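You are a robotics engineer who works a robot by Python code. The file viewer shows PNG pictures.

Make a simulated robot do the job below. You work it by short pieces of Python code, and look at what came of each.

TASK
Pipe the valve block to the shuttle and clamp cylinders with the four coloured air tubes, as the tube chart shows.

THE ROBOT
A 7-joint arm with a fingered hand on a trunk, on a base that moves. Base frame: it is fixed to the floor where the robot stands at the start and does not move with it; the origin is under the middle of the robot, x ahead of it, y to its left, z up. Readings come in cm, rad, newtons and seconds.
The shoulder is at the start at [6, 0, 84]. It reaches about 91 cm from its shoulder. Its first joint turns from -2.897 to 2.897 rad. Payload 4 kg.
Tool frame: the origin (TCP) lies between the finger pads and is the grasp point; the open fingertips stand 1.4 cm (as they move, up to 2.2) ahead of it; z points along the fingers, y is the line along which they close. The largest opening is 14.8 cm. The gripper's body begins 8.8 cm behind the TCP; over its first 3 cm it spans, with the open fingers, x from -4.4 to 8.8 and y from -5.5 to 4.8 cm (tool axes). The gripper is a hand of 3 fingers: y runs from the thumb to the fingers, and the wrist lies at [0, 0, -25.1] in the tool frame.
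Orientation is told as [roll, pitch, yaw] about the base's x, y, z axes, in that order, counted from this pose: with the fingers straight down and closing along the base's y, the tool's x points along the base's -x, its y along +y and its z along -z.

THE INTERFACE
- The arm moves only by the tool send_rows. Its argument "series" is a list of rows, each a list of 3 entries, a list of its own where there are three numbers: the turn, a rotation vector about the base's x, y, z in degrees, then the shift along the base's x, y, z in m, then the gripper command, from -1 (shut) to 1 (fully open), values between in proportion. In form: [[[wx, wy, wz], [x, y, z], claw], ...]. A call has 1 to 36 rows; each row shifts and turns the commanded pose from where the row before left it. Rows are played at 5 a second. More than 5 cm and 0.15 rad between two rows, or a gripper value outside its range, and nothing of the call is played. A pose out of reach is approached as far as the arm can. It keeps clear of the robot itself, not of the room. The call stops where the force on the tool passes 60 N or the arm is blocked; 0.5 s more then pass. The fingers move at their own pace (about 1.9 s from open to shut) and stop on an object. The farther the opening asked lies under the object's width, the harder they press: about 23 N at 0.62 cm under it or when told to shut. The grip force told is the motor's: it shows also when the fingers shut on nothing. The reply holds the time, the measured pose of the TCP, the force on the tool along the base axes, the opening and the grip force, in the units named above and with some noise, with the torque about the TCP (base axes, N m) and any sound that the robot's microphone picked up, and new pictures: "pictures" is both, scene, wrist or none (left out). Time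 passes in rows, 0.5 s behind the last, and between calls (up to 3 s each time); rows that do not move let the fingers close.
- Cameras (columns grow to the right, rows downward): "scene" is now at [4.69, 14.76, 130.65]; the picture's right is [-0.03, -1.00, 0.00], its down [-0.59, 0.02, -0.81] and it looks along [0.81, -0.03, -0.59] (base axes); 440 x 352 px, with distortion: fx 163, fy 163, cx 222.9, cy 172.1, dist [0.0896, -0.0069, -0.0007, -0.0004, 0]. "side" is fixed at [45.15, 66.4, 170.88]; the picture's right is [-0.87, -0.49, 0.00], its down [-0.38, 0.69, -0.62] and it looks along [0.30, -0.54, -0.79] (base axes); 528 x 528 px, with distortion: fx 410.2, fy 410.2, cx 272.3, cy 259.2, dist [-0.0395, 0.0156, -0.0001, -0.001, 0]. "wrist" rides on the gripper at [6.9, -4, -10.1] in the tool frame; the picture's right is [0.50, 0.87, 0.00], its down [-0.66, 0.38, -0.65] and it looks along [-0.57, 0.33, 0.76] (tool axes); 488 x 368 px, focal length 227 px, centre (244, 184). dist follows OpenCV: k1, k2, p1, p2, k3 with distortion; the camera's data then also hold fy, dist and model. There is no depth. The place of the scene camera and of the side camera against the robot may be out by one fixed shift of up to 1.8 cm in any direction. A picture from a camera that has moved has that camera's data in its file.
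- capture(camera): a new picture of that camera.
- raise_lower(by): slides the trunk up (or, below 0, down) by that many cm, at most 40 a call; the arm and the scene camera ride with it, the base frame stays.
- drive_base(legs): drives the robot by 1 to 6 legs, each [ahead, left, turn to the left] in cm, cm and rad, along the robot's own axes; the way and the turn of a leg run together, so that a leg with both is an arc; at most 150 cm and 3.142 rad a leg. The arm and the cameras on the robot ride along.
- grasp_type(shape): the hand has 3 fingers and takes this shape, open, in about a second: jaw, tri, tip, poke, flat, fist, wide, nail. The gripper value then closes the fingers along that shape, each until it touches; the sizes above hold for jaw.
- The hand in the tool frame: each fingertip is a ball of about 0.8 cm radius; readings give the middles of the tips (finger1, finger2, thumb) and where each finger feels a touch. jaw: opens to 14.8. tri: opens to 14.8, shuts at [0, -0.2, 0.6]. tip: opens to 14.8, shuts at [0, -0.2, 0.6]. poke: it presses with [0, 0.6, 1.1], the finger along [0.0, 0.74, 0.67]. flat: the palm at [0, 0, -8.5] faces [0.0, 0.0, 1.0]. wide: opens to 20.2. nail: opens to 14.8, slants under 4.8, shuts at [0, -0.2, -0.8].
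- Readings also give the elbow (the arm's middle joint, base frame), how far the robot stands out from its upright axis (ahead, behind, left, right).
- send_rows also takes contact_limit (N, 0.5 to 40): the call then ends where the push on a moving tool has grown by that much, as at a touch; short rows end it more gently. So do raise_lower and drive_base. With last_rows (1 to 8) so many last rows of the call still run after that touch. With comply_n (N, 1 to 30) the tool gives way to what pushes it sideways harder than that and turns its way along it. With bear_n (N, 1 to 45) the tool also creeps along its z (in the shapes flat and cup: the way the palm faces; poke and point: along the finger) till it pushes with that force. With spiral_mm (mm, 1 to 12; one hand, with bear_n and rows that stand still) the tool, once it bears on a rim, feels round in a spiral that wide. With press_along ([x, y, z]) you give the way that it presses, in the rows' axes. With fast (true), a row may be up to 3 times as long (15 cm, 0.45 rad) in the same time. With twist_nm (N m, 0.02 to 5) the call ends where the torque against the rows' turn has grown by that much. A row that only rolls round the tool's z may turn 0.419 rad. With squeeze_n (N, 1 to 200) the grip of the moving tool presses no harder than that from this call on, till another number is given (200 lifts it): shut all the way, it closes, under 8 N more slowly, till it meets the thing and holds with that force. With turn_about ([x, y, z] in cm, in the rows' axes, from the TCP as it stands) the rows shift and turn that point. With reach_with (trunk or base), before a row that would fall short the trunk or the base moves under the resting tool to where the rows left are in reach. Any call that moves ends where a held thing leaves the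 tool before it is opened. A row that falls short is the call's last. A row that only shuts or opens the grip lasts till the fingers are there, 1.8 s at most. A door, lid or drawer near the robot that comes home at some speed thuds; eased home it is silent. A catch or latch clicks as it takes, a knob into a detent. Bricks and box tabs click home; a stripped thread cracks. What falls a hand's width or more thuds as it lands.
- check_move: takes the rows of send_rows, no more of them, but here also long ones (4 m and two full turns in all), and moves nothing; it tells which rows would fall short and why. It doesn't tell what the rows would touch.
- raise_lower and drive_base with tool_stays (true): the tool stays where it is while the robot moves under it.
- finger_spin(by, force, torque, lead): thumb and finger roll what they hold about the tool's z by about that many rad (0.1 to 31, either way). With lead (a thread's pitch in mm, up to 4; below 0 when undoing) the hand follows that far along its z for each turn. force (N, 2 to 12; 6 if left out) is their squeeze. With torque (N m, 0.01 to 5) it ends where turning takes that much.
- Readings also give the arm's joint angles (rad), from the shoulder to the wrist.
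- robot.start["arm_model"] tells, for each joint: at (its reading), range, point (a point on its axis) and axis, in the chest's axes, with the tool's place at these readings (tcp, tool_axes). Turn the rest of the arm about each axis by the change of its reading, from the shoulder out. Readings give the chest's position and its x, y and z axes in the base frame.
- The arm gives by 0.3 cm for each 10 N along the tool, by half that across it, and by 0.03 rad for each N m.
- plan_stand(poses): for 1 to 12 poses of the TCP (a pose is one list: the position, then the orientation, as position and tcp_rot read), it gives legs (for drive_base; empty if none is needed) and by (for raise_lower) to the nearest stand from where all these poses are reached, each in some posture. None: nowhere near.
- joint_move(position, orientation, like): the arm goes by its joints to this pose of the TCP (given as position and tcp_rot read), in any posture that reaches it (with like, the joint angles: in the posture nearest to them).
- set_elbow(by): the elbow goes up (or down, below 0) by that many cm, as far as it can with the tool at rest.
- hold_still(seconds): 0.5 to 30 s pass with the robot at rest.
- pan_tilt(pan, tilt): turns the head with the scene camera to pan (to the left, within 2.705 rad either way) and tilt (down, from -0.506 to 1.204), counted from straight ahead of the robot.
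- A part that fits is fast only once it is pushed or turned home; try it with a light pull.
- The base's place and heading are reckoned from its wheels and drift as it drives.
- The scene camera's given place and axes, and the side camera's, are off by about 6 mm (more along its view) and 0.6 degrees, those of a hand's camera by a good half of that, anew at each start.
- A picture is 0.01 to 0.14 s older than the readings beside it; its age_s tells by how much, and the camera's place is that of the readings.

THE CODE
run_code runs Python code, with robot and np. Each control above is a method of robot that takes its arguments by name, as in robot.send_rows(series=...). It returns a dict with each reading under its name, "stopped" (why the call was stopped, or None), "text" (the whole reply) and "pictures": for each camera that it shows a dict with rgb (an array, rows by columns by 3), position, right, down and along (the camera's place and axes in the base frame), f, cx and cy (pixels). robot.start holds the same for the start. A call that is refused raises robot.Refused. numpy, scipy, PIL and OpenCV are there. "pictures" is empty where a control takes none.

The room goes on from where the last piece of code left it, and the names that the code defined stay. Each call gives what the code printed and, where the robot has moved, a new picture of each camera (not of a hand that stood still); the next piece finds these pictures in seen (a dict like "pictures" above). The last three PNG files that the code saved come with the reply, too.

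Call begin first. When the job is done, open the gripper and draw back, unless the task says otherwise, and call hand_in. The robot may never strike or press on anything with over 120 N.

Request:
begin()

```text
The code runs in /workdir/runs/start0.
clock: 0.0
position: [35.65, -6.12, 106.93]
tcp_rot: [-0.001, 0.001, 0.0]
force: [-0.3, 0.3, -0.1]
wrist_torque: [0.01, -0.01, 0.01]
grip_width: 14.81
finger_force: 0.0
shape: jaw
fingertips: [[7.11, 4.06, 0.59], [-7.08, 4.13, 0.58], [0.03, -8.13, 0.58]]
joint angles: [-0.506, -0.098, -0.621, 1.311, -0.061, 1.911, -1.702]
elbow: [6.9, -1.94, 117.69]
trunk travel left (down, up): [-27.5, 31.5]
robot x, y, heading: [0.27, 0.05, -0.005]
stands out: [44.0, 28.5, 32.9, 26.1]
chest position: [-0.03, 0.07, 84.05]
chest axes: [[1.0, 0.0, 0.0], [0.0, 1.0, 0.0], [0.0, 0.0, 1.0]]
head pan, tilt: [-0.031, 0.627]
at 0 s; pictures: scene, wrist, side
```

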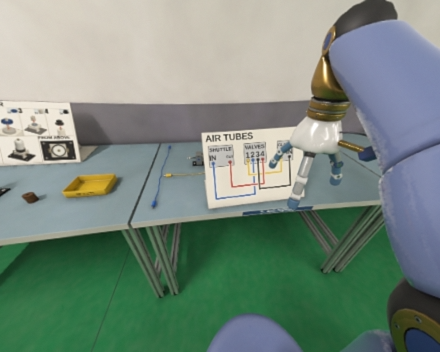

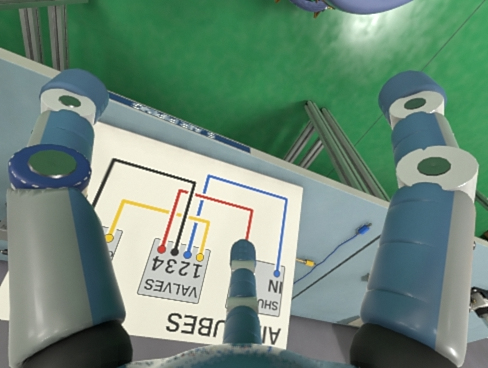

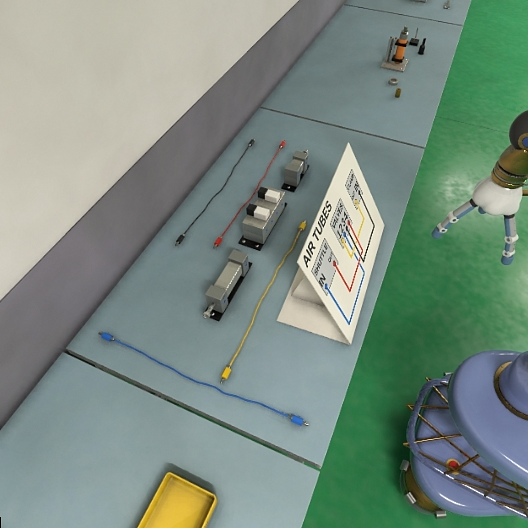

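```python
import cv2, json
from PIL import Image
s=robot.start
print({k:v for k,v in s.items() if k not in('pictures','text')})
for k,p in s['pictures'].items():
    print(k,{a:b for a,b in p.items() if a!='rgb'})
def save(rgb,name,box=None,z=3):
    if box: rgb=rgb[box[1]:box[3],box[0]:box[2]]
    Image.fromarray(cv2.resize(np.ascontiguousarray(rgb),None,fx=z,fy=z,interpolation=cv2.INTER_CUBIC)).save(name)
save(s['pictures']['side']['rgb'],'a.png',(80,120,400,440),4)
save(s['pictures']['scene']['rgb'],'b.png',(140,110,340,230),6)
```

```text
{'stopped': None, 'clock': 0.0, 'position': [35.65, -6.12, 106.93], 'tcp_rot': [-0.001, 0.001, 0.0], 'force': [-0.3, 0.3, -0.1], 'wrist_torque': [0.01, -0.01, 0.01], 'grip_width': 14.81, 'finger_force': 0.0, 'shape': 'jaw', 'fingertips': [[7.11, 4.06, 0.59], [-7.08, 4.13, 0.58], [0.03, -8.13, 0.58]], 'joint angles': [-0.506, -0.098, -0.621, 1.311, -0.061, 1.911, -1.702], 'elbow': [6.9, -1.94, 117.69], 'trunk travel left (down, up)': [-27.5, 31.5], 'robot x, y, heading': [0.27, 0.05, -0.005], 'stands out': [44.0, 28.5, 32.9, 26.1], 'chest position': [-0.03, 0.07, 84.05], 'chest axes': [[1.0, 0.0, 0.0], [0.0, 1.0, 0.0], [0.0, 0.0, 1.0]], 'head pan, tilt': [-0.031, 0.627], 'arm_model': {'at': [-0.50702, -0.09774, -0.62046, 1.31022, -0.06039, 1.91044, -1.70187], 'range': [[-2.86234, 2.86234], [-1.46608, 2.05949], [-2.56563, 2.56563], [0.03491, 2.56563], [-2.86234, 2.86234], [-2.00713, 2.00713], [-3.00197, 3.00197]], 'point': [[6.0, 0.0, -16.17], [6.0, 0.0, 0.02], [5.14, -0.48, 10.07], [6.74, -2.02, 33.81], [15.18, -3.36, 40.69], [35.74, -6.07, 48.02], [35.74, -6.08, 41.02]], 'axis': [[0.0, 0.0, -1.0], [-0.4855, 0.8742, 0.0], [-0.0853, -0.0474, 0.9952], [0.1109, 0.9922, 0.0568], [0.9348, -0.1235, 0.3331], [0.131, 0.9914, -0.0001], [0.0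, -0.0001, -1.0]], 'slides': [False, False, False, False, False, False, False], 'tcp': [35.74, -6.08, 22.95], 'tool_axes': [[-1.0, 0.0003, 0.0], [0.0003, 1.0, -0.0001], [0.0, -0.0001, -1.0]]}}
scene {'position': array([  4.69,  14.76, 130.65]), 'right': array([-3.180e-02, -9.995e-01,  1.000e-04]), 'down': array([-0.586 ,  0.0186, -0.8101]), 'along': array([ 0.8097, -0.0258, -0.5863]), 'f': 163.0, 'cx': 222.9, 'cy': 172.1, 'fy': 163.0, 'dist': array([ 0.0896, -0.0069, -0.0007, -0.0004,  0.    ]), 'model': 'radial', 'age_s': 0.021}
wrist {'position': array([ 28.85, -10.04, 116.98]), 'right': array([-0.5001,  0.866 ,  0.    ]), 'down': array([0.6558, 0.3788, 0.6531]), 'along': array([ 0.5655,  0.3267, -0.7573]), 'f': 226.8, 'cx': 244.0, 'cy': 184.0, 'age_s': 0.039}
side {'position': array([ 45.15,  66.4 , 170.88]), 'right': array([-0.8744, -0.4852,  0.    ]), 'down': array([-0.3809,  0.6864, -0.6195]), 'along': array([ 0.3006, -0.5416, -0.785 ]), 'f': 410.2, 'cx': 272.3, 'cy': 259.2, 'fy': 410.2, 'dist': array([-0.0395,  0.0156, -0.0001, -0.001 ,  0.    ]), 'model': 'radial', 'age_s': 0.036}
at 0 s; pictures: a.png, b.png
```

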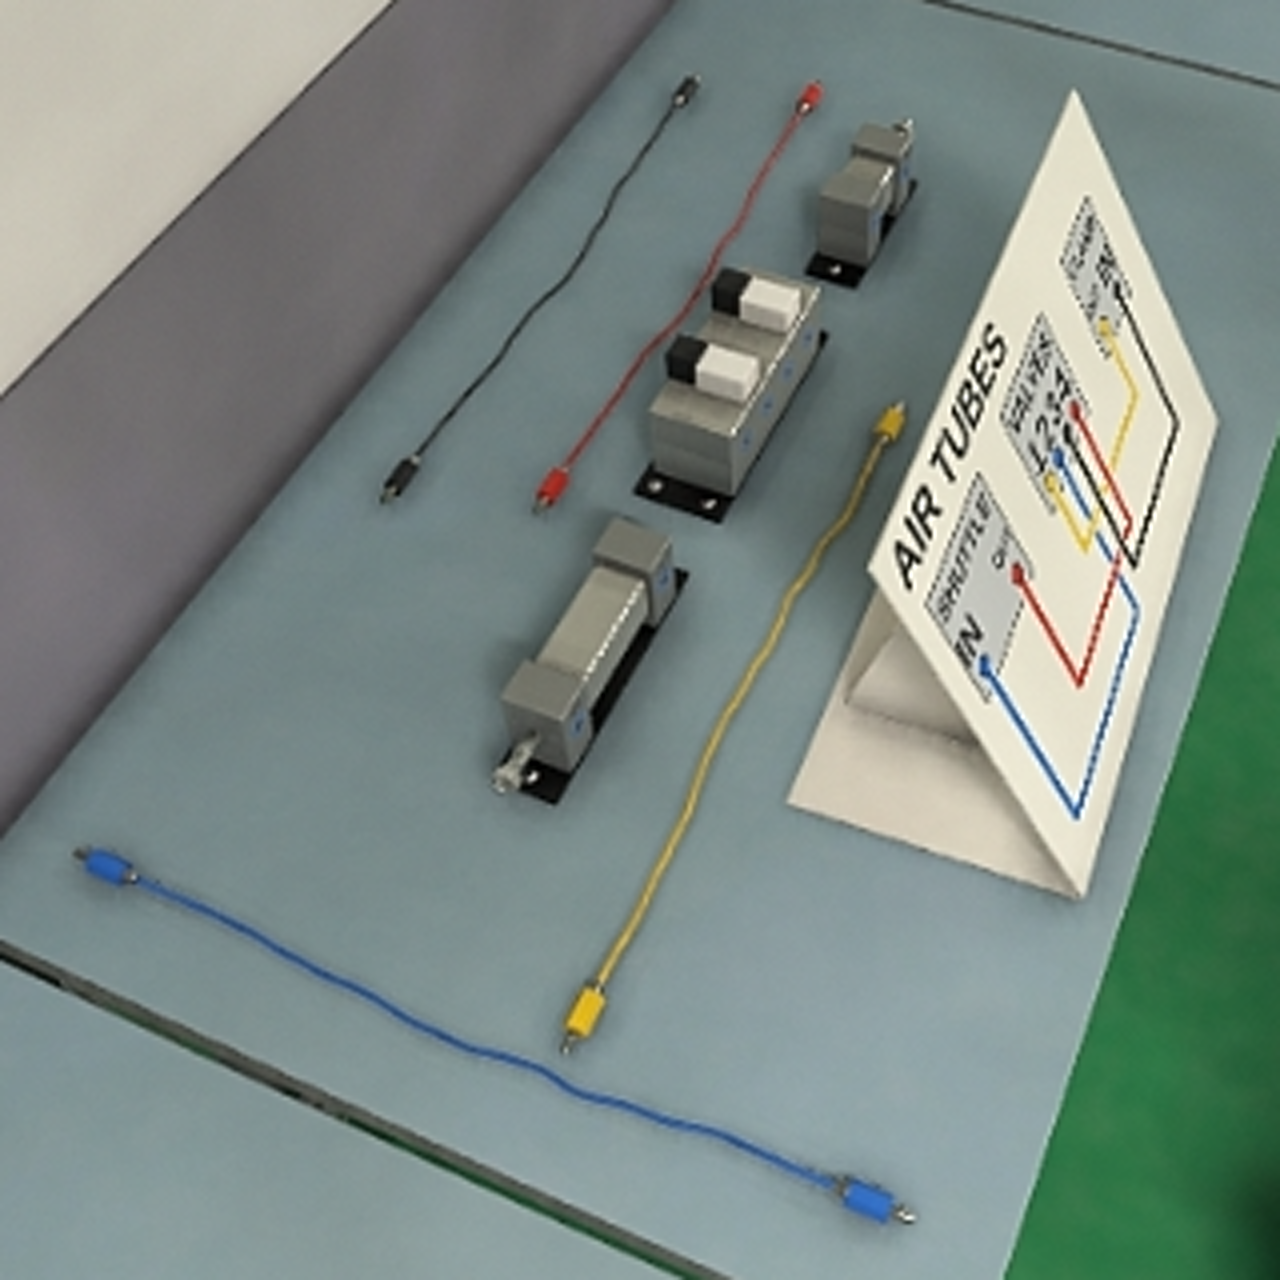

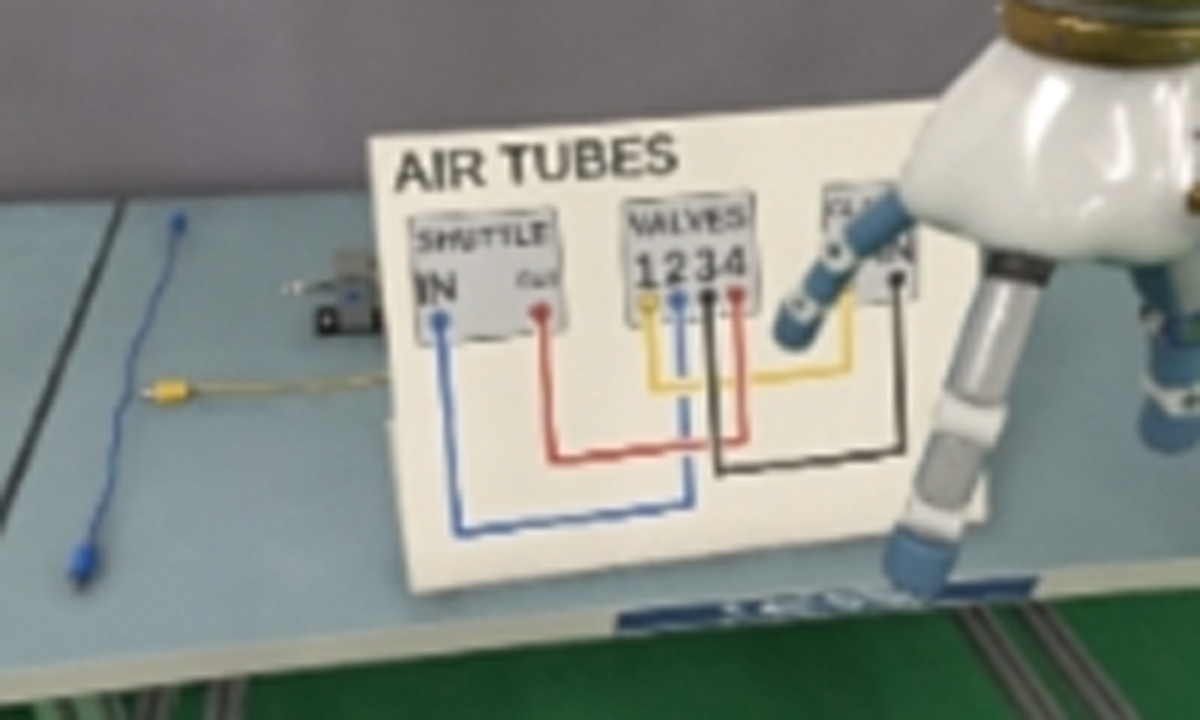

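```python
def ray(p,u,v):
    fy=p.get('fy',p['f'])
    K=np.array([[p['f'],0,p['cx']],[0,fy,p['cy']],[0,0,1.]])
    d=np.array(p.get('dist',np.zeros(5)),float)
    xy=cv2.undistortPoints(np.array([[[u,v]]],float),K,d)[0,0]
    r=xy[0]*np.array(p['right'])+xy[1]*np.array(p['down'])+np.array(p['along'])
    return np.array(p['position'],float), r/np.linalg.norm(r)
def proj(p,X):
    X=np.atleast_2d(np.array(X,float))-np.array(p['position'])
    c=np.stack([X@np.array(p['right']),X@np.array(p['down']),X@np.array(p['along'])],1)
    fy=p.get('fy',p['f'])
    K=np.array([[p['f'],0,p['cx']],[0,fy,p['cy']],[0,0,1.]])
    d=np.array(p.get('dist',np.zeros(5)),float)
    uv,_=cv2.projectPoints(c,np.zeros(3),np.zeros(3),K,d)
    return uv[:,0,:].squeeze()
def onz(p,u,v,z):
    o,r=ray(p,u,v); return o+r*(z-o[2])/r[2]
def tri(obs):
    A=np.zeros((3,3));b=np.zeros(3);rs=[]
    for p,u,v in obs:
        o,r=ray(p,u,v);M=np.eye(3)-np.outer(r,r);A+=M;b+=M@o;rs.append((o,M))
    X=np.linalg.solve(A,b)
    return X,[round(float(np.linalg.norm(M@(X-o))),2) for o,M in rs]
np.set_printoptions(precision=2,suppress=True)
S0=s['pictures']['side'];C0=s['pictures']['scene'];W0=s['pictures']['wrist']
a=lambda x,y:(S0,80+(x+.5)/4-.5,120+(y+.5)/4-.5)
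b=lambda x,y:(C0,140+(x+.5)/6-.5,110+(y+.5)/6-.5)
for n,o in dict(blue_near=[a(868,1200),b(85,560)],blue_far=[a(105,865),b(178,222)],yel=[a(585,1010),b(170,391)],chartTL=[a(872,572),b(370,137)],chartBL=[a(1082,897),b(412,592)],shIN=[a(578,725),b(352,296)]).items():
    print(n,tri(o))
```

```text
blue_near (array([53.23, 40.77, 81.24]), [0.72, 0.72])
blue_far (array([102.44,  45.87,  81.73]), [0.79, 0.79])
yel (array([72.  , 39.47, 81.65]), [0.93, 0.93])
chartTL (array([ 64.76,  20.79, 106.44]), [0.46, 0.46])
chartBL (array([50.12, 18.61, 80.64]), [0.84, 0.84])
shIN (array([81.61, 25.12, 84.81]), [0.83, 0.83])
at 0 s; pictures: none, as the robot has not moved
```

```python
for n,(x,y,z) in dict(chartTL=(872,572,106),chartTR=(1074,90,106),chartBL=(1082,897,80),chartBR=(1219,420,80),chartBackL=(790,803,80),
  yelR=(890,420,81),yelL=(585,1010,81),redL=(552,487,81),redR=(810,97,81),blkL=(401,478,81),blkR=(686,92,81),bluN=(868,1200,81),bluF=(105,865,81),
  shIN=(578,725,84),shOUT=(664,578,84),v1=(746,441,84),v2=(767,405,84),v3=(788,371,84),v4=(808,337,84),clOUT=(884,220,84),clIN=(906,175,84),
  tabF1=(1003,1278,80),tabF2=(1279,440,80),tabB1=(0,835,80),tabB2=(675,0,80)).items():
    print(n,onz(*a(x,y),z))
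```

```text
chartTL [ 65.14  19.94 106.  ]
chartTR [ 71.57 -22.11 106.  ]
chartBL [50.64 17.46 80.  ]
chartBR [ 56.68 -24.5   80.  ]
chartBackL [69.33 20.33 80.  ]
yelR [ 78.16 -11.46  81.  ]
yelL [72.84 38.48 81.  ]
redL [96.58  6.32 81.  ]
redR [102.13 -43.59  81.  ]
blkL [106.67  10.93  81.  ]
blkR [112.27 -38.81  81.  ]
bluN [53.75 40.14 81.  ]
bluF [103.55  45.03  81.  ]
shIN [82.51 23.9  84.  ]
shOUT [83.84 11.38 84.  ]
v1 [85.15 -2.03 84.  ]
v2 [85.56 -5.85 84.  ]
v3 [85.88 -9.64 84.  ]
v4 [ 86.29 -13.53  84.  ]
clOUT [ 87.3  -28.41  84.  ]
clIN [ 88.25 -34.4   84.  ]
tabF1 [45.76 40.02 80.  ]
tabF2 [ 52.03 -24.75  80.  ]
tabB1 [111.46  46.47  80.  ]
tabB2 [121.54 -52.14  80.  ]
at 0 s; pictures: none, as the robot has not moved
```

```python
r=robot.raise_lower(by=28)
print(r['text'])
r=robot.pan_tilt(pan=0,tilt=1.2)
save(r['pictures']['scene']['rgb'],'a.png',None,3)
p=robot.capture(camera='side')['pictures']['side']
save(p['rgb'],'b.png',(264,100,528,528),3)
```

```text
clock: 4.0
position: [35.75, -5.97, 134.9]
tcp_rot: [-0.001, 0.001, 0.0]
force: [-0.6, -0.1, 0.5]
wrist_torque: [0.01, -0.02, 0.01]
grip_width: 14.81
finger_force: 0.0
shape: jaw
fingertips: [[7.11, 4.06, 0.59], [-7.08, 4.13, 0.58], [0.03, -8.13, 0.58]]
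joint angles: [-0.489, -0.099, -0.602, 1.316, -0.059, 1.906, -1.703]
elbow: [6.67, -1.63, 145.69]
trunk travel left (down, up): [-55.5, 3.5]
robot x, y, heading: [0.27, 0.05, -0.005]
stands out: [44.0, 28.5, 32.8, 26.1]
chest position: [-0.06, 0.01, 111.96]
chest axes: [[1.0, 0.0, 0.0001], [0.0, 1.0, 0.0], [-0.0001, 0.0, 1.0]]
head pan, tilt: [-0.031, 0.627]
at 5 s; pictures: scene, wrist, side, a.png, b.png
```

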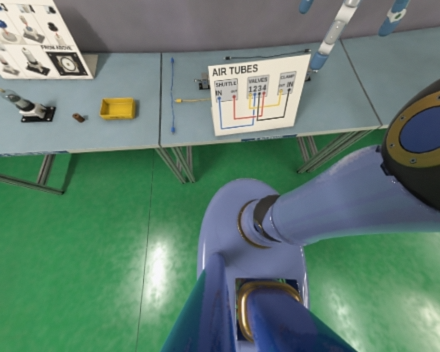

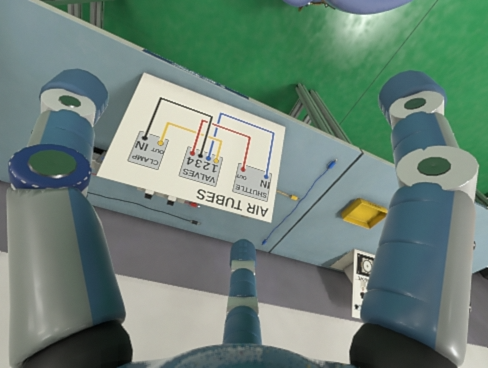

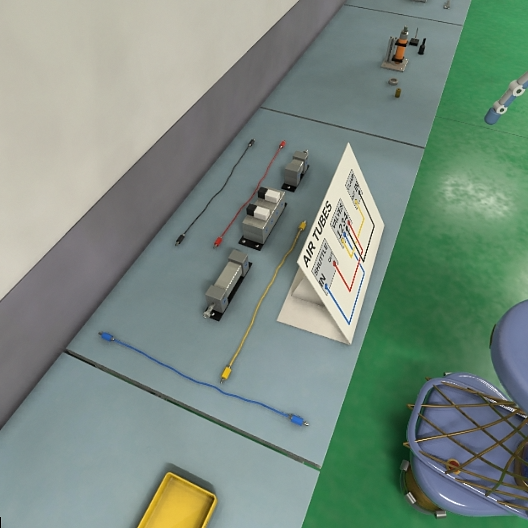

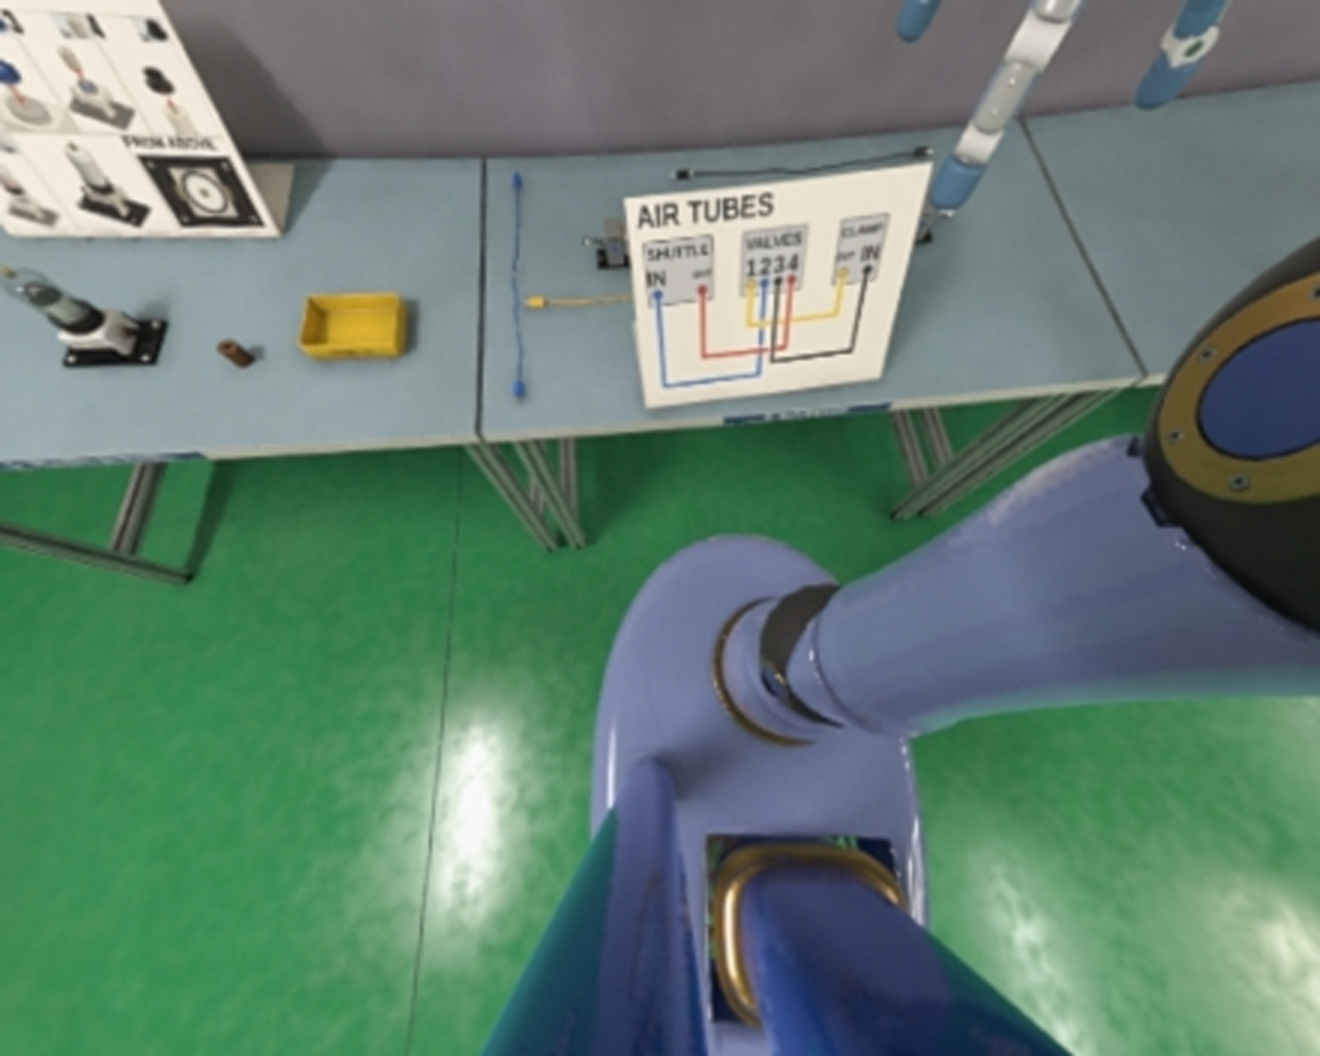

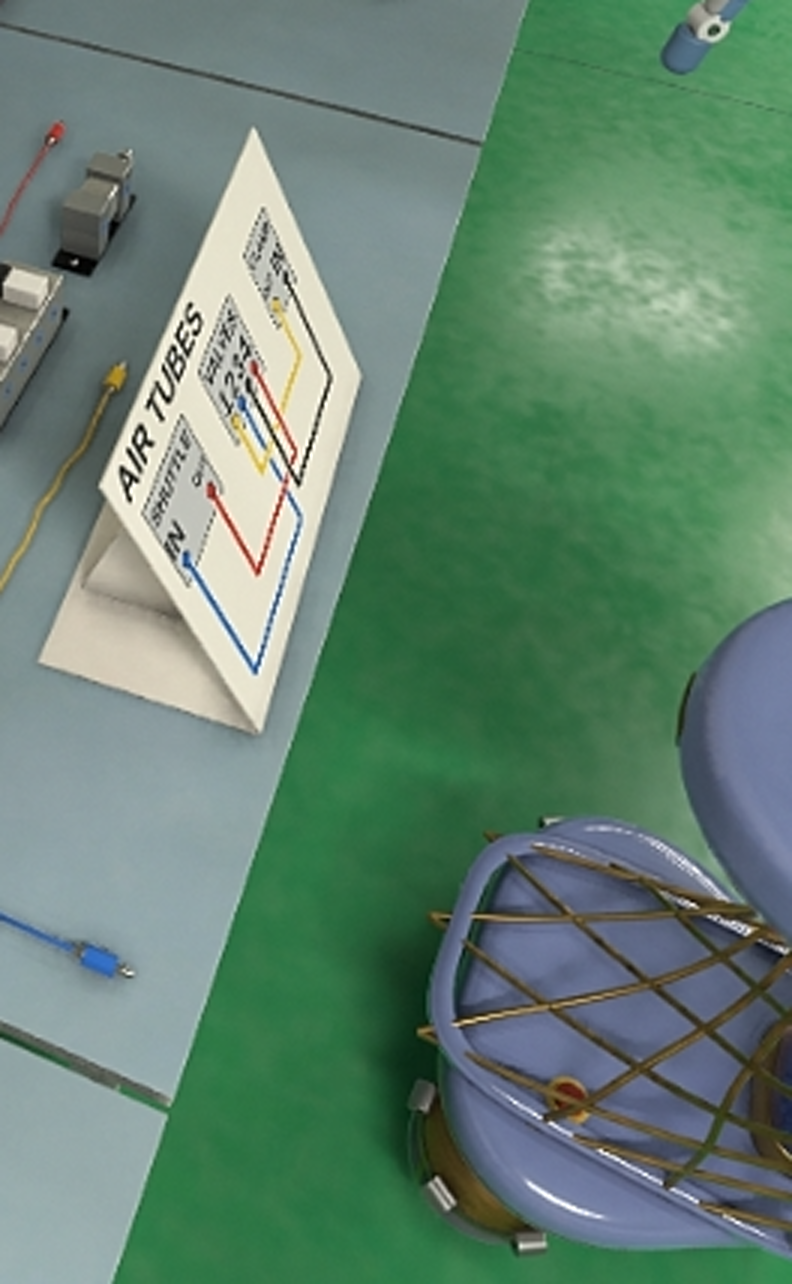

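```python
S1=p; C1=r['pictures']['scene']
S0s=dict(S0); S0s['position']=S0['position']+np.array([0,0,27.91])
print('carriage',tri([(S0s,449,400),(S1,491,345)]))
for z in (85,90,95): print(z,onz(C1,245,179,z),onz(C1,198,250,z),onz(C1,307,280,z))
print('legs',onz(C1,194,181,0),onz(C1,298,172,0),onz(C1,307,171,0))
print('seams',onz(C1,160,145,80),onz(C1,382,125,80))
print('base front',onz(S1,407,420,30),onz(S1,407,420,20),onz(S1,407,420,40))
save(S0['rgb'],'a.png',(380,320,528,528),5)
save(S1['rgb'],'b.png',(380,280,528,528),5)
print(robot.plan_stand(poses=[[107,11,81,0,0,-1.47]])['text'])
```

```text
carriage (array([24.49, 14.59, 98.51]), [0.73, 0.73])
85 [23.89  5.25 85.  ] [-4.09 24.4  85.  ] [-12.77 -13.88  85.  ]
90 [22.18  5.97 90.  ] [-3.76 23.73 90.  ] [-11.8  -11.77  90.  ]
95 [20.48  6.68 95.  ] [-3.42 23.05 95.  ] [-10.84  -9.65  95.  ]
legs [50.91 43.53  0.  ] [ 60.27 -59.66   0.  ] [ 61.32 -68.45   0.  ]
seams [43.99 47.06 80.  ] [ 54.42 -65.14  80.  ]
base front [25.93  7.49 30.  ] [24.56  3.31 20.  ] [27.29 11.67 40.  ]
legs: [[52.5, 7.5, 0.0], [0.0, 0.0, 0.262]]
by: -30.0
at 5 s; pictures: scene, wrist, side, a.png, b.png
```

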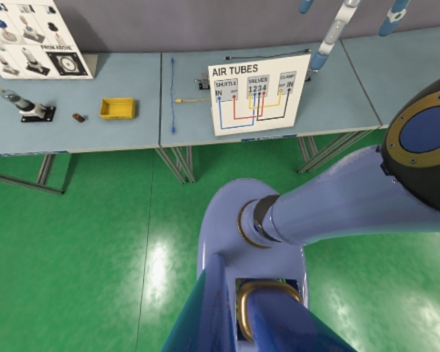

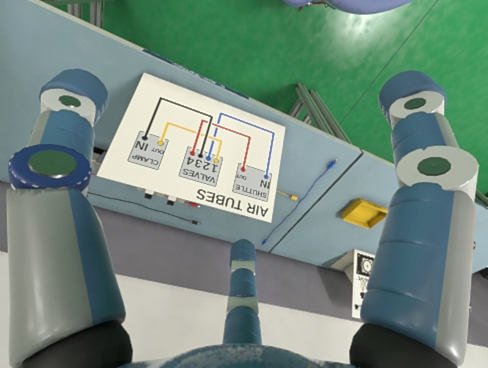

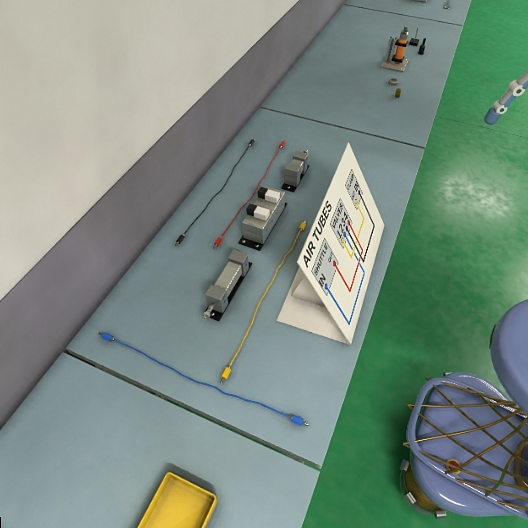

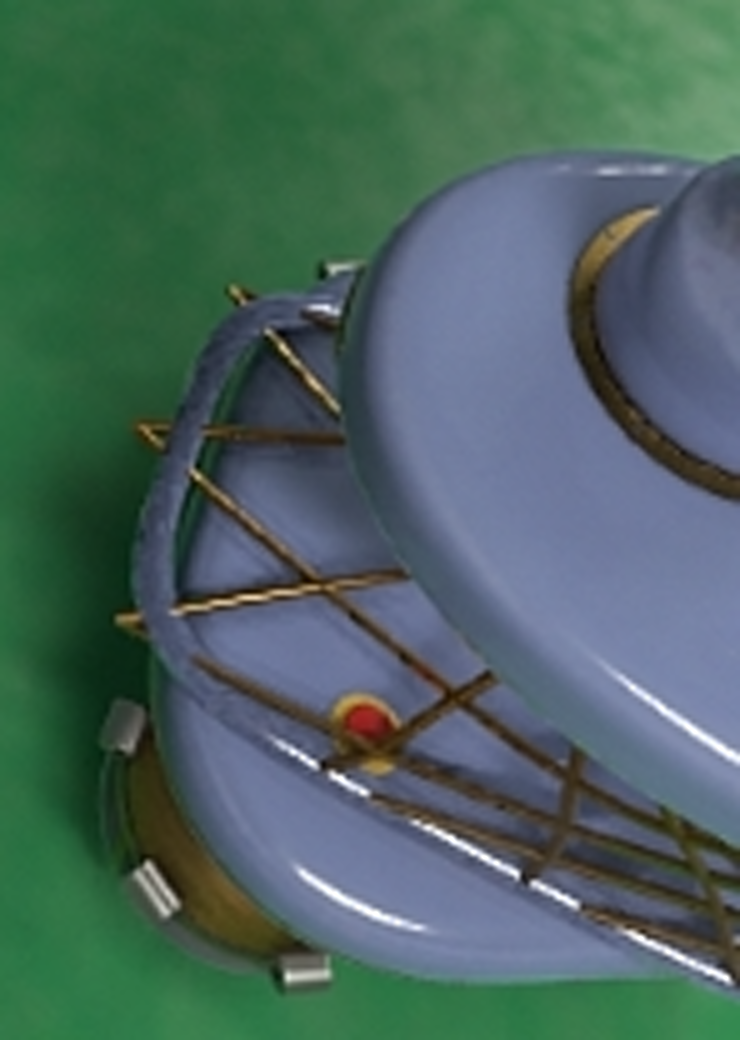

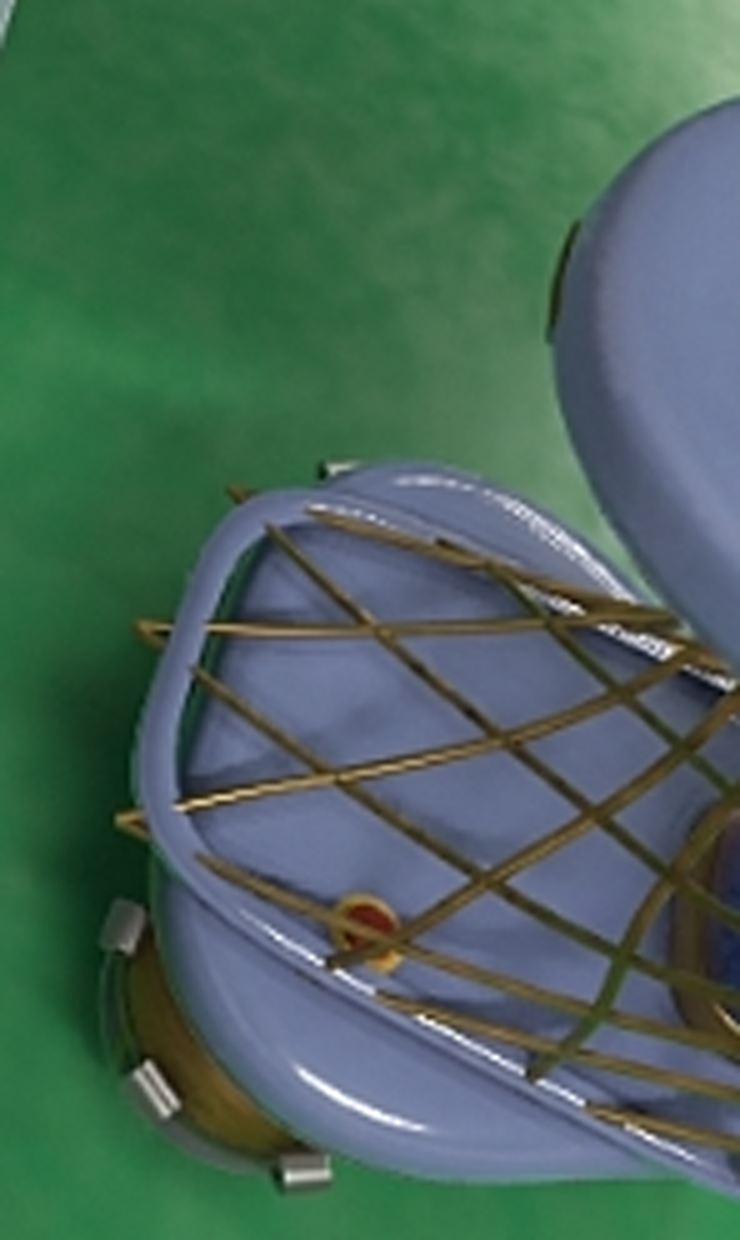

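```python
r=robot.raise_lower(by=3.4)
r=robot.drive_base(legs=[[0,-9.5,0],[0,0,0.11],[23,-2.5,0]],contact_limit=10)
print(r['text'])
```

```text
clock: 14.9
position: [59.26, -11.36, 138.3]
tcp_rot: [-0.001, 0.001, 0.108]
force: [-0.2, 0.4, -0.1]
wrist_torque: [0.04, 0.02, 0.0]
grip_width: 14.81
finger_force: 0.1
shape: jaw
fingertips: [[7.11, 4.06, 0.59], [-7.08, 4.13, 0.58], [0.03, -8.13, 0.58]]
joint angles: [-0.51, -0.094, -0.625, 1.299, -0.059, 1.918, -1.703]
elbow: [30.05, -10.33, 149.01]
trunk travel left (down, up): [-58.6, 0.4]
robot x, y, heading: [23.33, -9.23, 0.108]
stands out: [44.1, 33.2, 32.9, 30.4]
chest position: [23.14, -9.2, 115.0]
chest axes: [[0.9941, 0.1086, -0.0005], [-0.1086, 0.9941, 0.0002], [0.0005, -0.0002, 1.0]]
head pan, tilt: [-0.002, 1.199]
at 15 s; pictures: scene, wrist, side
```

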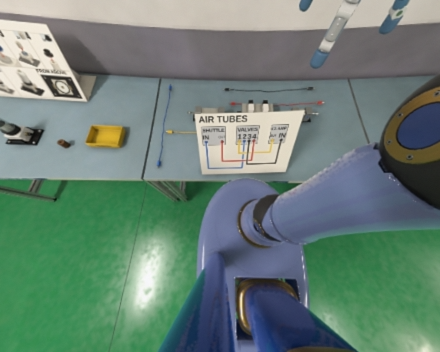

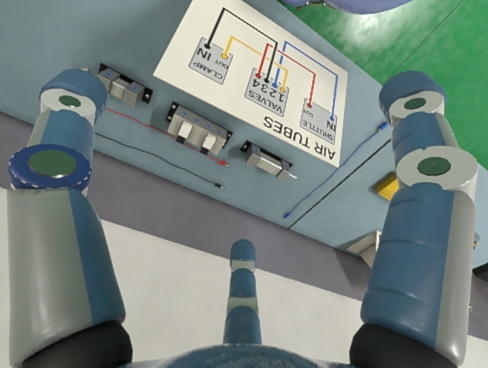

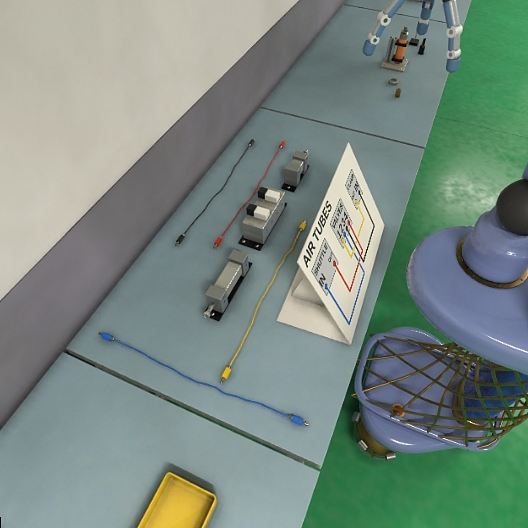

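```python
from scipy.spatial.transform import Rotation as Rot
R0=np.diag([-1.,1,-1])
TH=0.107
def T(u,v,z=0): return np.array([u*np.cos(TH)-v*np.sin(TH),u*np.sin(TH)+v*np.cos(TH),z])
def Ti(X): X=np.array(X,float); return np.array([X[0]*np.cos(TH)+X[1]*np.sin(TH),-X[0]*np.sin(TH)+X[1]*np.cos(TH),X[2]])
def Rof(rpy): return Rot.from_euler('xyz',rpy).as_matrix()@R0
def rpyof(R): return Rot.from_matrix(R@R0).as_euler('xyz')
ST={'r':r,'g':1.0}
def upd(r):
    if 'position' in r: ST['r']=r
    return r
def cur(): r=ST['r']; return np.array(r['position'],float),Rof(r['tcp_rot'])
def gv(w): return float(np.clip(w/14.8*2-1,-1,1))
def brief(r=None):
    r=r or ST['r']
    print('t',r['clock'],'uvz',Ti(r['position']),'rot',r['tcp_rot'],'F',Ti(r['force']),'w',r['grip_width'],'ff',r['finger_force'],'stop',r['stopped'],'elb',Ti(r['elbow']))
    ex=[l for l in r['text'].split('\n') if l.split(':')[0] not in('clock','position','tcp_rot','force','wrist_torque','grip_width','finger_force','shape','fingertips','joint angles','elbow','trunk travel left (down, up)','robot x, y, heading','stands out','chest position','chest axes','head pan, tilt')]
    if ex: print('   ',ex)
def send(rows,**k):
    rows=[[[float(x) for x in a],[float(x) for x in b],float(c)] for a,b,c in rows]
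    r=upd(robot.send_rows(series=rows,**k)); ST['g']=rows[-1][2]; return r
def grip(w=None,n=3,g=None,**k):
    g=gv(w) if g is None else g
    return send([[[0,0,0],[0,0,0],g]]*n,**k)
ims=[]
for sh in ['jaw','tri','tip','nail']:
    upd(robot.grasp_type(shape=sh))
    for w in (6,4,3,2,1,0):
        r=grip(w,n=4)
        print(sh,w,r['grip_width'],r['fingertips'],r['finger_force'])
        if w==3: ims.append(robot.capture(camera='wrist')['pictures']['wrist']['rgb'])
save(np.vstack([np.hstack(ims[:2]),np.hstack(ims[2:])]),'a.png',None,1.5)
```

```text
jaw 6 5.99 [[3.28, 1.82, 0.59], [-3.28, 1.92, 0.54], [0.01, -3.76, 0.6]] 0.0
jaw 4 3.91 [[2.42, 1.37, 0.53], [-2.41, 1.37, 0.63], [-0.03, -2.77, 0.64]] 0.0
jaw 3 3.03 [[2.04, 1.05, 0.59], [-1.99, 1.08, 0.6], [-0.01, -2.36, 0.6]] 0.0
jaw 2 2.02 [[1.48, 0.97, 0.64], [-1.55, 0.89, 0.58], [0.03, -1.84, 0.58]] 0.0
jaw 1 0.98 [[1.09, 0.6, 0.61], [-1.04, 0.6, 0.56], [-0.01, -1.26, 0.66]] 0.1
jaw 0 0.01 [[0.52, 0.29, 0.59], [-0.47, 0.33, 0.52], [0.02, -0.57, 0.6]] 22.8
tri 6 5.87 [[3.32, 1.93, 0.65], [-3.21, 1.87, 0.63], [0.0, -3.62, 0.56]] 0.1
tri 4 3.97 [[2.43, 1.43, 0.59], [-2.41, 1.34, 0.53], [-0.05, -2.86, 0.58]] 0.1
tri 3 2.96 [[1.95, 1.11, 0.66], [-1.99, 1.08, 0.56], [-0.11, -2.32, 0.56]] 0.0
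tri 2 1.93 [[1.46, 0.89, 0.58], [-1.59, 0.9, 0.64], [0.04, -1.84, 0.6]] 0.0
tri 1 0.93 [[1.13, 0.62, 0.6], [-1.08, 0.53, 0.66], [-0.05, -1.33, 0.62]] 0.1
tri 0 0.01 [[0.54, 0.36, 0.64], [-0.52, 0.42, 0.57], [0.02, -0.49, 0.64]] 22.8
tip 6 6.12 [[3.24, 1.95, 0.62], [-3.23, 1.79, 0.62], [-0.03, -3.86, 0.66]] 0.0
tip 4 4.07 [[2.48, 1.42, 0.52], [-2.41, 1.42, 0.46], [-0.04, -2.82, 0.61]] 0.0
tip 3 3.0 [[1.84, 1.26, 0.68], [-2.04, 1.09, 0.53], [0.03, -2.26, 0.65]] 0.1
tip 2 1.96 [[1.51, 0.93, 0.51], [-1.5, 0.95, 0.56], [-0.02, -1.75, 0.56]] 0.1
tip 1 1.03 [[1.17, 0.57, 0.58], [-1.08, 0.62, 0.57], [0.05, -1.31, 0.58]] 0.1
tip 0 0.01 [[0.49, 0.29, 0.58], [-0.55, 0.35, 0.59], [-0.02, -0.66, 0.61]] 23.0
nail 6 5.98 [[3.11, 1.92, -0.16], [-3.29, 1.87, -0.1], [-0.06, -3.78, -0.1]] 0.1
nail 4 3.93 [[2.41, 1.34, -0.82], [-2.48, 1.38, -0.82], [0.0, -2.75, -0.8]] 0.1
nail 3 2.9 [[2.1, 1.09, -0.79], [-1.86, 1.1, -0.74], [-0.06, -2.27, -0.73]] 0.0
nail 2 1.9 [[1.51, 0.85, -0.86], [-1.58, 0.88, -0.78], [0.05, -1.8, -0.78]] 0.0
nail 1 1.07 [[0.94, 0.61, -0.93], [-1.09, 0.65, -0.93], [-0.02, -1.29, -0.89]] 0.1
nail 0 0.0 [[0.57, 0.42, -0.94], [-0.61, 0.37, -0.88], [-0.05, -0.58, -0.9]] 22.8
at 59 s; pictures: scene, wrist, side, a.png
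```

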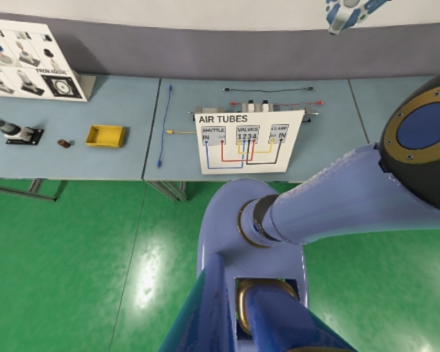

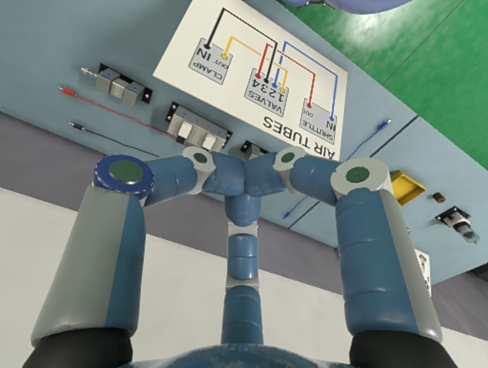

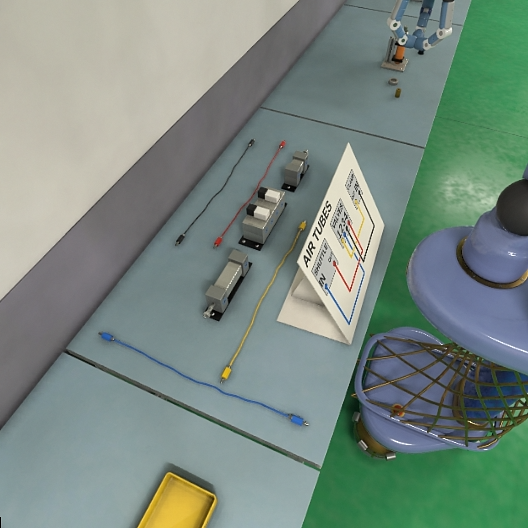

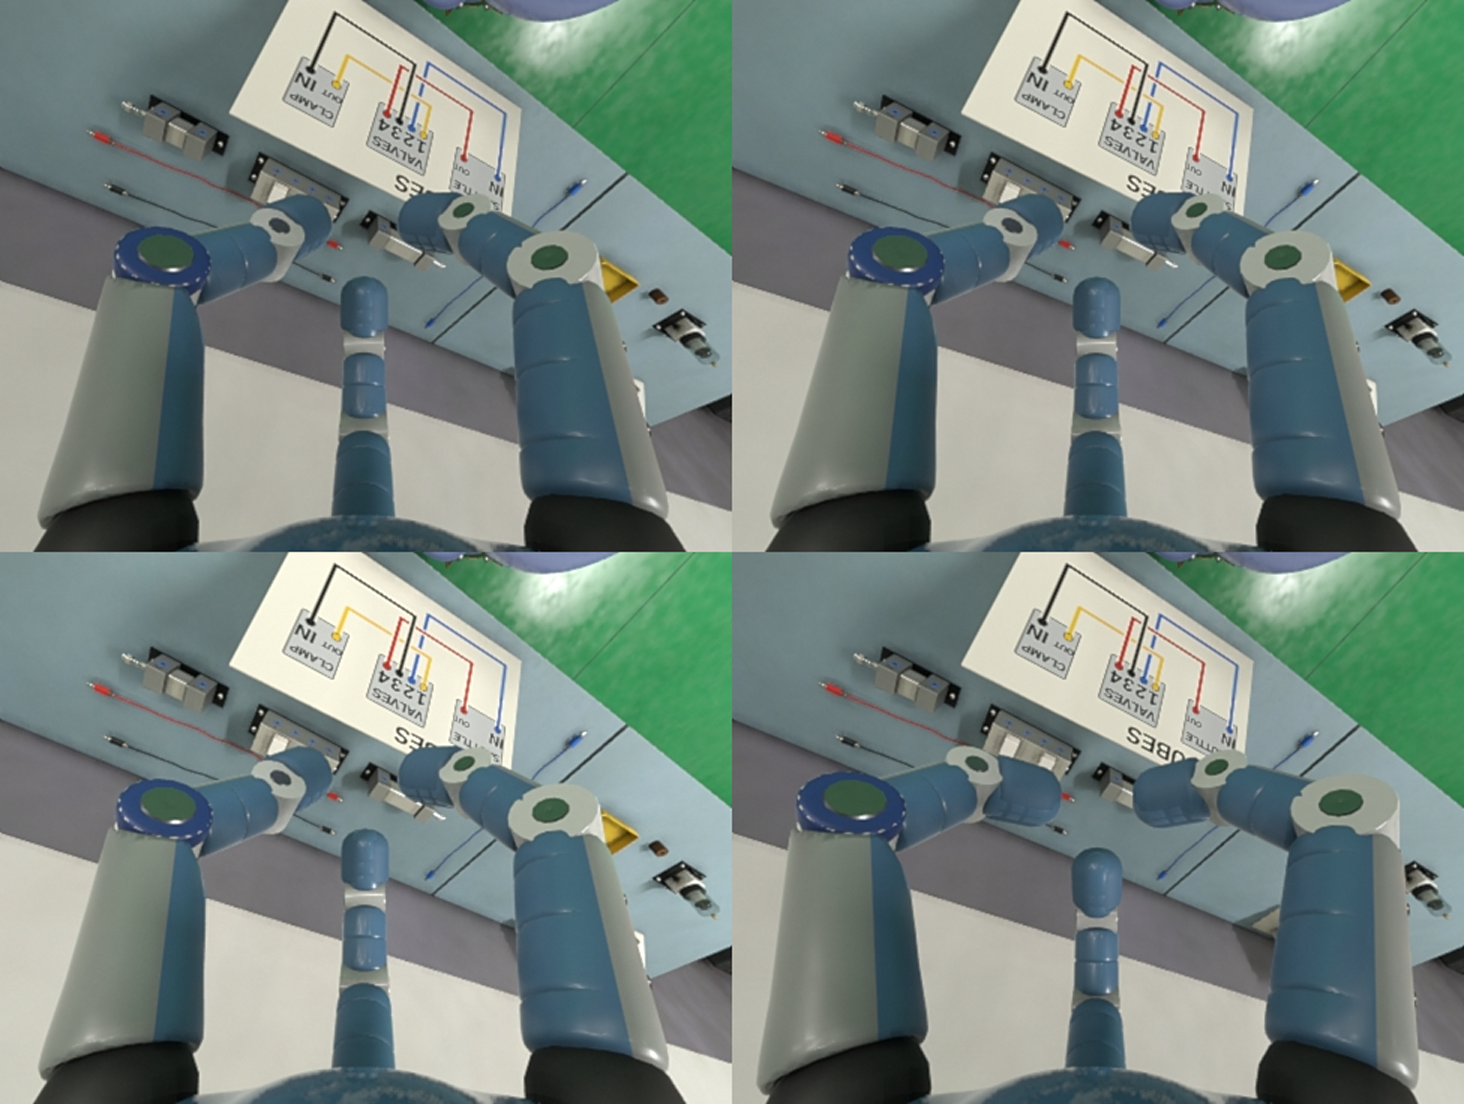

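```python
def mkrows(p0,Ra,p1,Rb,g,step=3.0,rstep=0.12,g0=None):
    d=np.array(p1,float)-p0; rv=Rot.from_matrix(Rb@Ra.T).as_rotvec()
    n=int(max(1,np.ceil(np.linalg.norm(d)/step),np.ceil(np.linalg.norm(rv)/rstep)))
    return [[np.degrees(rv)/n,d/n/100,g] for i in range(n)]
def go(p=None,R=None,w=None,step=3.0,rstep=0.12,settle=0,fix=0,**k):
    p0,Ra=cur(); p=p0 if p is None else np.array(p,float); R=Ra if R is None else R
    g=ST['g'] if w is None else gv(w)
    rows=mkrows(p0,Ra,p,R,g,step,rstep)+[[[0,0,0],[0,0,0],g]]*settle
    while rows:
        r=send(rows[:36],**k); rows=rows[36:]
        if r['stopped']: brief(r); return r
    for i in range(fix):
        p0,Ra=cur()
        if np.linalg.norm(p-p0)<0.08: break
        r=send(mkrows(p0,Ra,p,R,g,step,rstep),**k)
    return r
def Ry(yaw=0,pitch=0,roll=0):
    # tool turned by yaw about vertical (table frame), then leaned about table v (pitch) and u (roll); degrees
    Z=Rot.from_euler('z',TH).as_matrix()
    return Z@Rot.from_euler('x',np.radians(roll)).as_matrix()@Rot.from_euler('y',np.radians(pitch)).as_matrix()@Rot.from_euler('z',np.radians(yaw)).as_matrix()@R0
def cap(c='wrist'):
    r=robot.capture(camera=c); upd(r) if 'position' in r else None
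    return r['pictures'][c]
upd(robot.grasp_type(shape='tip')); ST['g']=1.0
r=go(T(72,32,125),Ry(0)); brief()
r=go(T(76,32,95),Ry(0)); brief()
print(r['joint angles'])
Wa=cap(); save(Wa['rgb'],'a.png',None,2.5)
```

```text
t 64.2 uvz [ 69.67  24.58 126.86] rot [0.003, 0.002, 0.106] F [-0.48 -0.75  0.2 ] w 14.57 ff 0.0 stop None elb [ 48.81   6.13 135.19]
    ['out of reach, approached as far as the arm can: row 16 (row 16: joint 6 at its end (1 is at the shoulder); short by 2.3 cm and 0.0 rad)', "joints allow a turn about the tool's z of: [3.84, -2.094]"]
t 67.1 uvz [76.16 31.7  94.99] rot [-0.001, -0.002, 0.109] F [ 0.29 -0.13  0.3 ] w 14.57 ff 0.1 stop None elb [ 52.22  10.34 124.7 ]
    ["joints allow a turn about the tool's z of: [4.014, -2.269]"]
[-0.737, 1.178, -0.017, 0.648, 0.014, 1.314, -0.843]
at 67 s; pictures: scene, wrist, side, a.png
```

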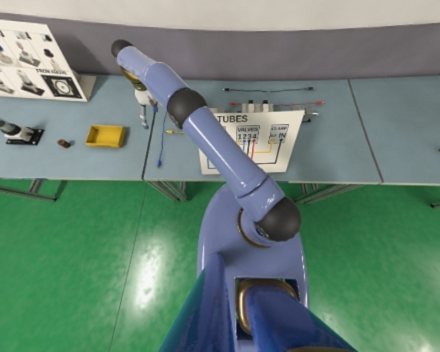

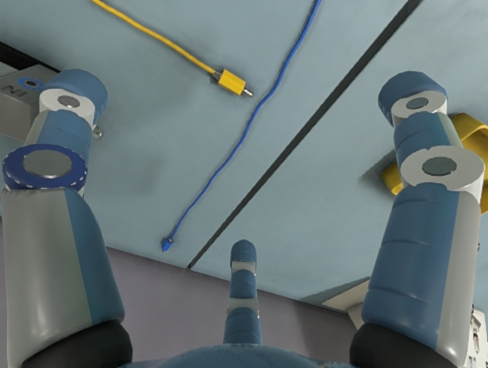

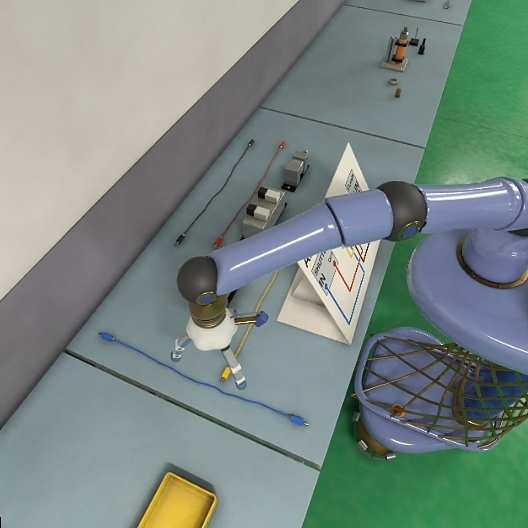

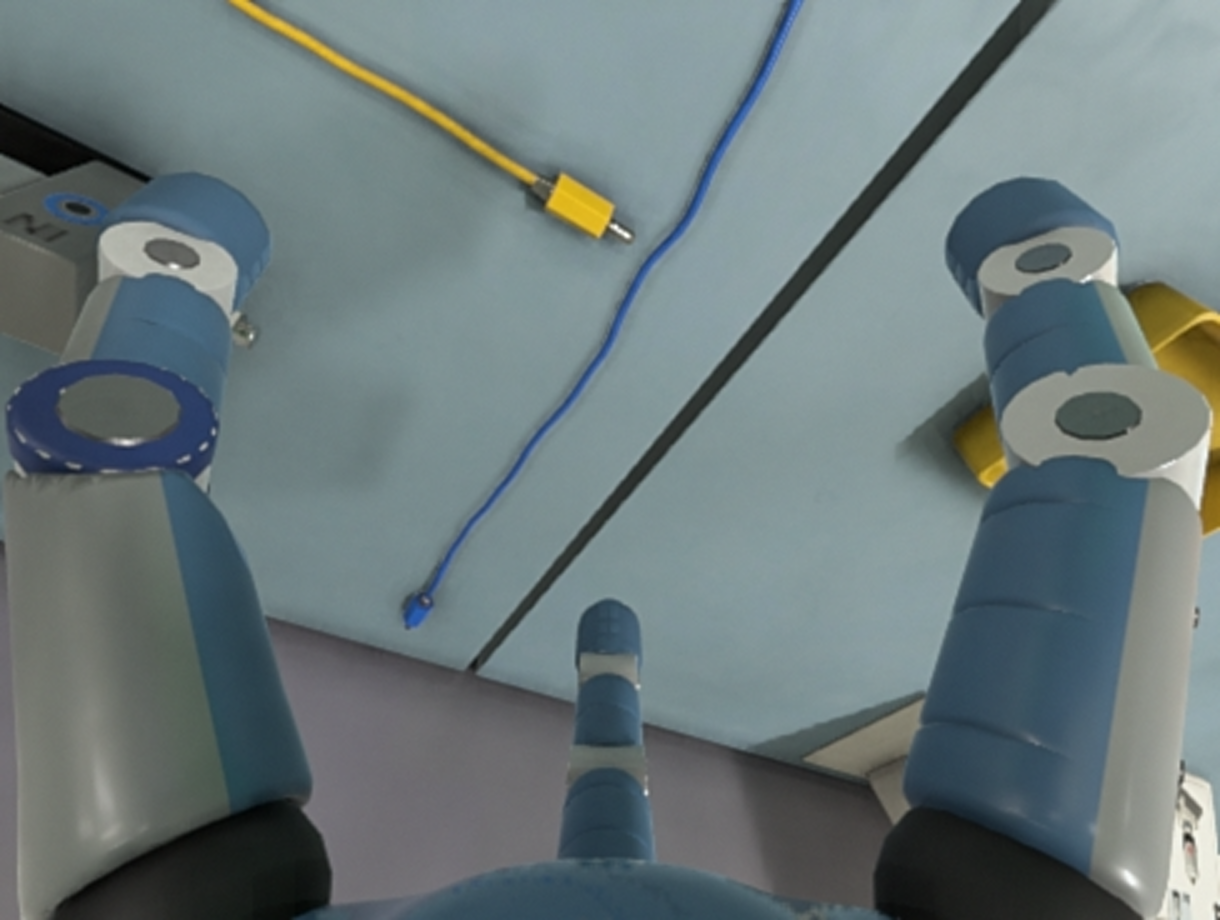

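```python
print(Ti(onz(Wa,232,82,81)))
views=[]
r=go(T(75,31,90),Ry(0),w=8); brief()
for (u,v,z,yaw) in [(73,30,86,0),(73,30,86,-30),(74,28.5,86,40)]:
    r=go(T(u,v,z),Ry(yaw),settle=1); brief()
    views.append(cap())
def crop(p,X,h=50,z=8):
    u,v=proj(p,X); u=int(round(u));v=int(round(v))
    pad=cv2.copyMakeBorder(p['rgb'],400,400,400,400,cv2.BORDER_CONSTANT)
    im=pad[v-h+400:v+h+400,u-h+400:u+h+400]
    im=cv2.resize(np.ascontiguousarray(im),None,fx=z,fy=z,interpolation=cv2.INTER_CUBIC)
    return im,(u-h,v-h,z)
X=onz(Wa,232,82,81)
cs=[crop(p,X,50,6) for p in views]
print([c[1] for c in cs])
save(np.hstack([c[0] for c in cs]),'a.png',None,1)
```

```text
[76.16 30.15 81.  ]
t 67.9 uvz [74.98 31.2  90.01] rot [0.001, -0.004, 0.109] F [0.01 1.   0.1 ] w 11.5 ff 0.0 stop None elb [ 51.6   10.28 124.76]
    ["joints allow a turn about the tool's z of: [4.189, -2.443]"]
t 69.0 uvz [73.14 29.95 86.23] rot [0.0, 0.003, 0.109] F [0.65 0.43 0.  ] w 7.56 ff 0.0 stop None elb [ 51.69  10.37 125.62]
    ["joints allow a turn about the tool's z of: [4.189, -2.443]"]
t 70.5 uvz [72.95 29.94 85.9 ] rot [0.001, -0.003, -0.422] F [0.15 0.49 0.1 ] w 7.92 ff 0.2 stop None elb [ 50.6   11.13 125.81]
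    ["joints allow a turn about the tool's z of: [3.665, -2.967]"]
t 73.1 uvz [74.07 28.56 85.86] rot [-0.003, 0.0, 0.812] F [-0.15  0.52  0.5 ] w 7.93 ff 0.1 stop None elb [ 53.27   8.35 125.93]
    ["joints allow a turn about the tool's z of: [4.887, -1.745]"]
[(179, 111, 6), (197, 118, 6), (175, 107, 6)]
at 73 s; pictures: scene, wrist, side, a.png
```

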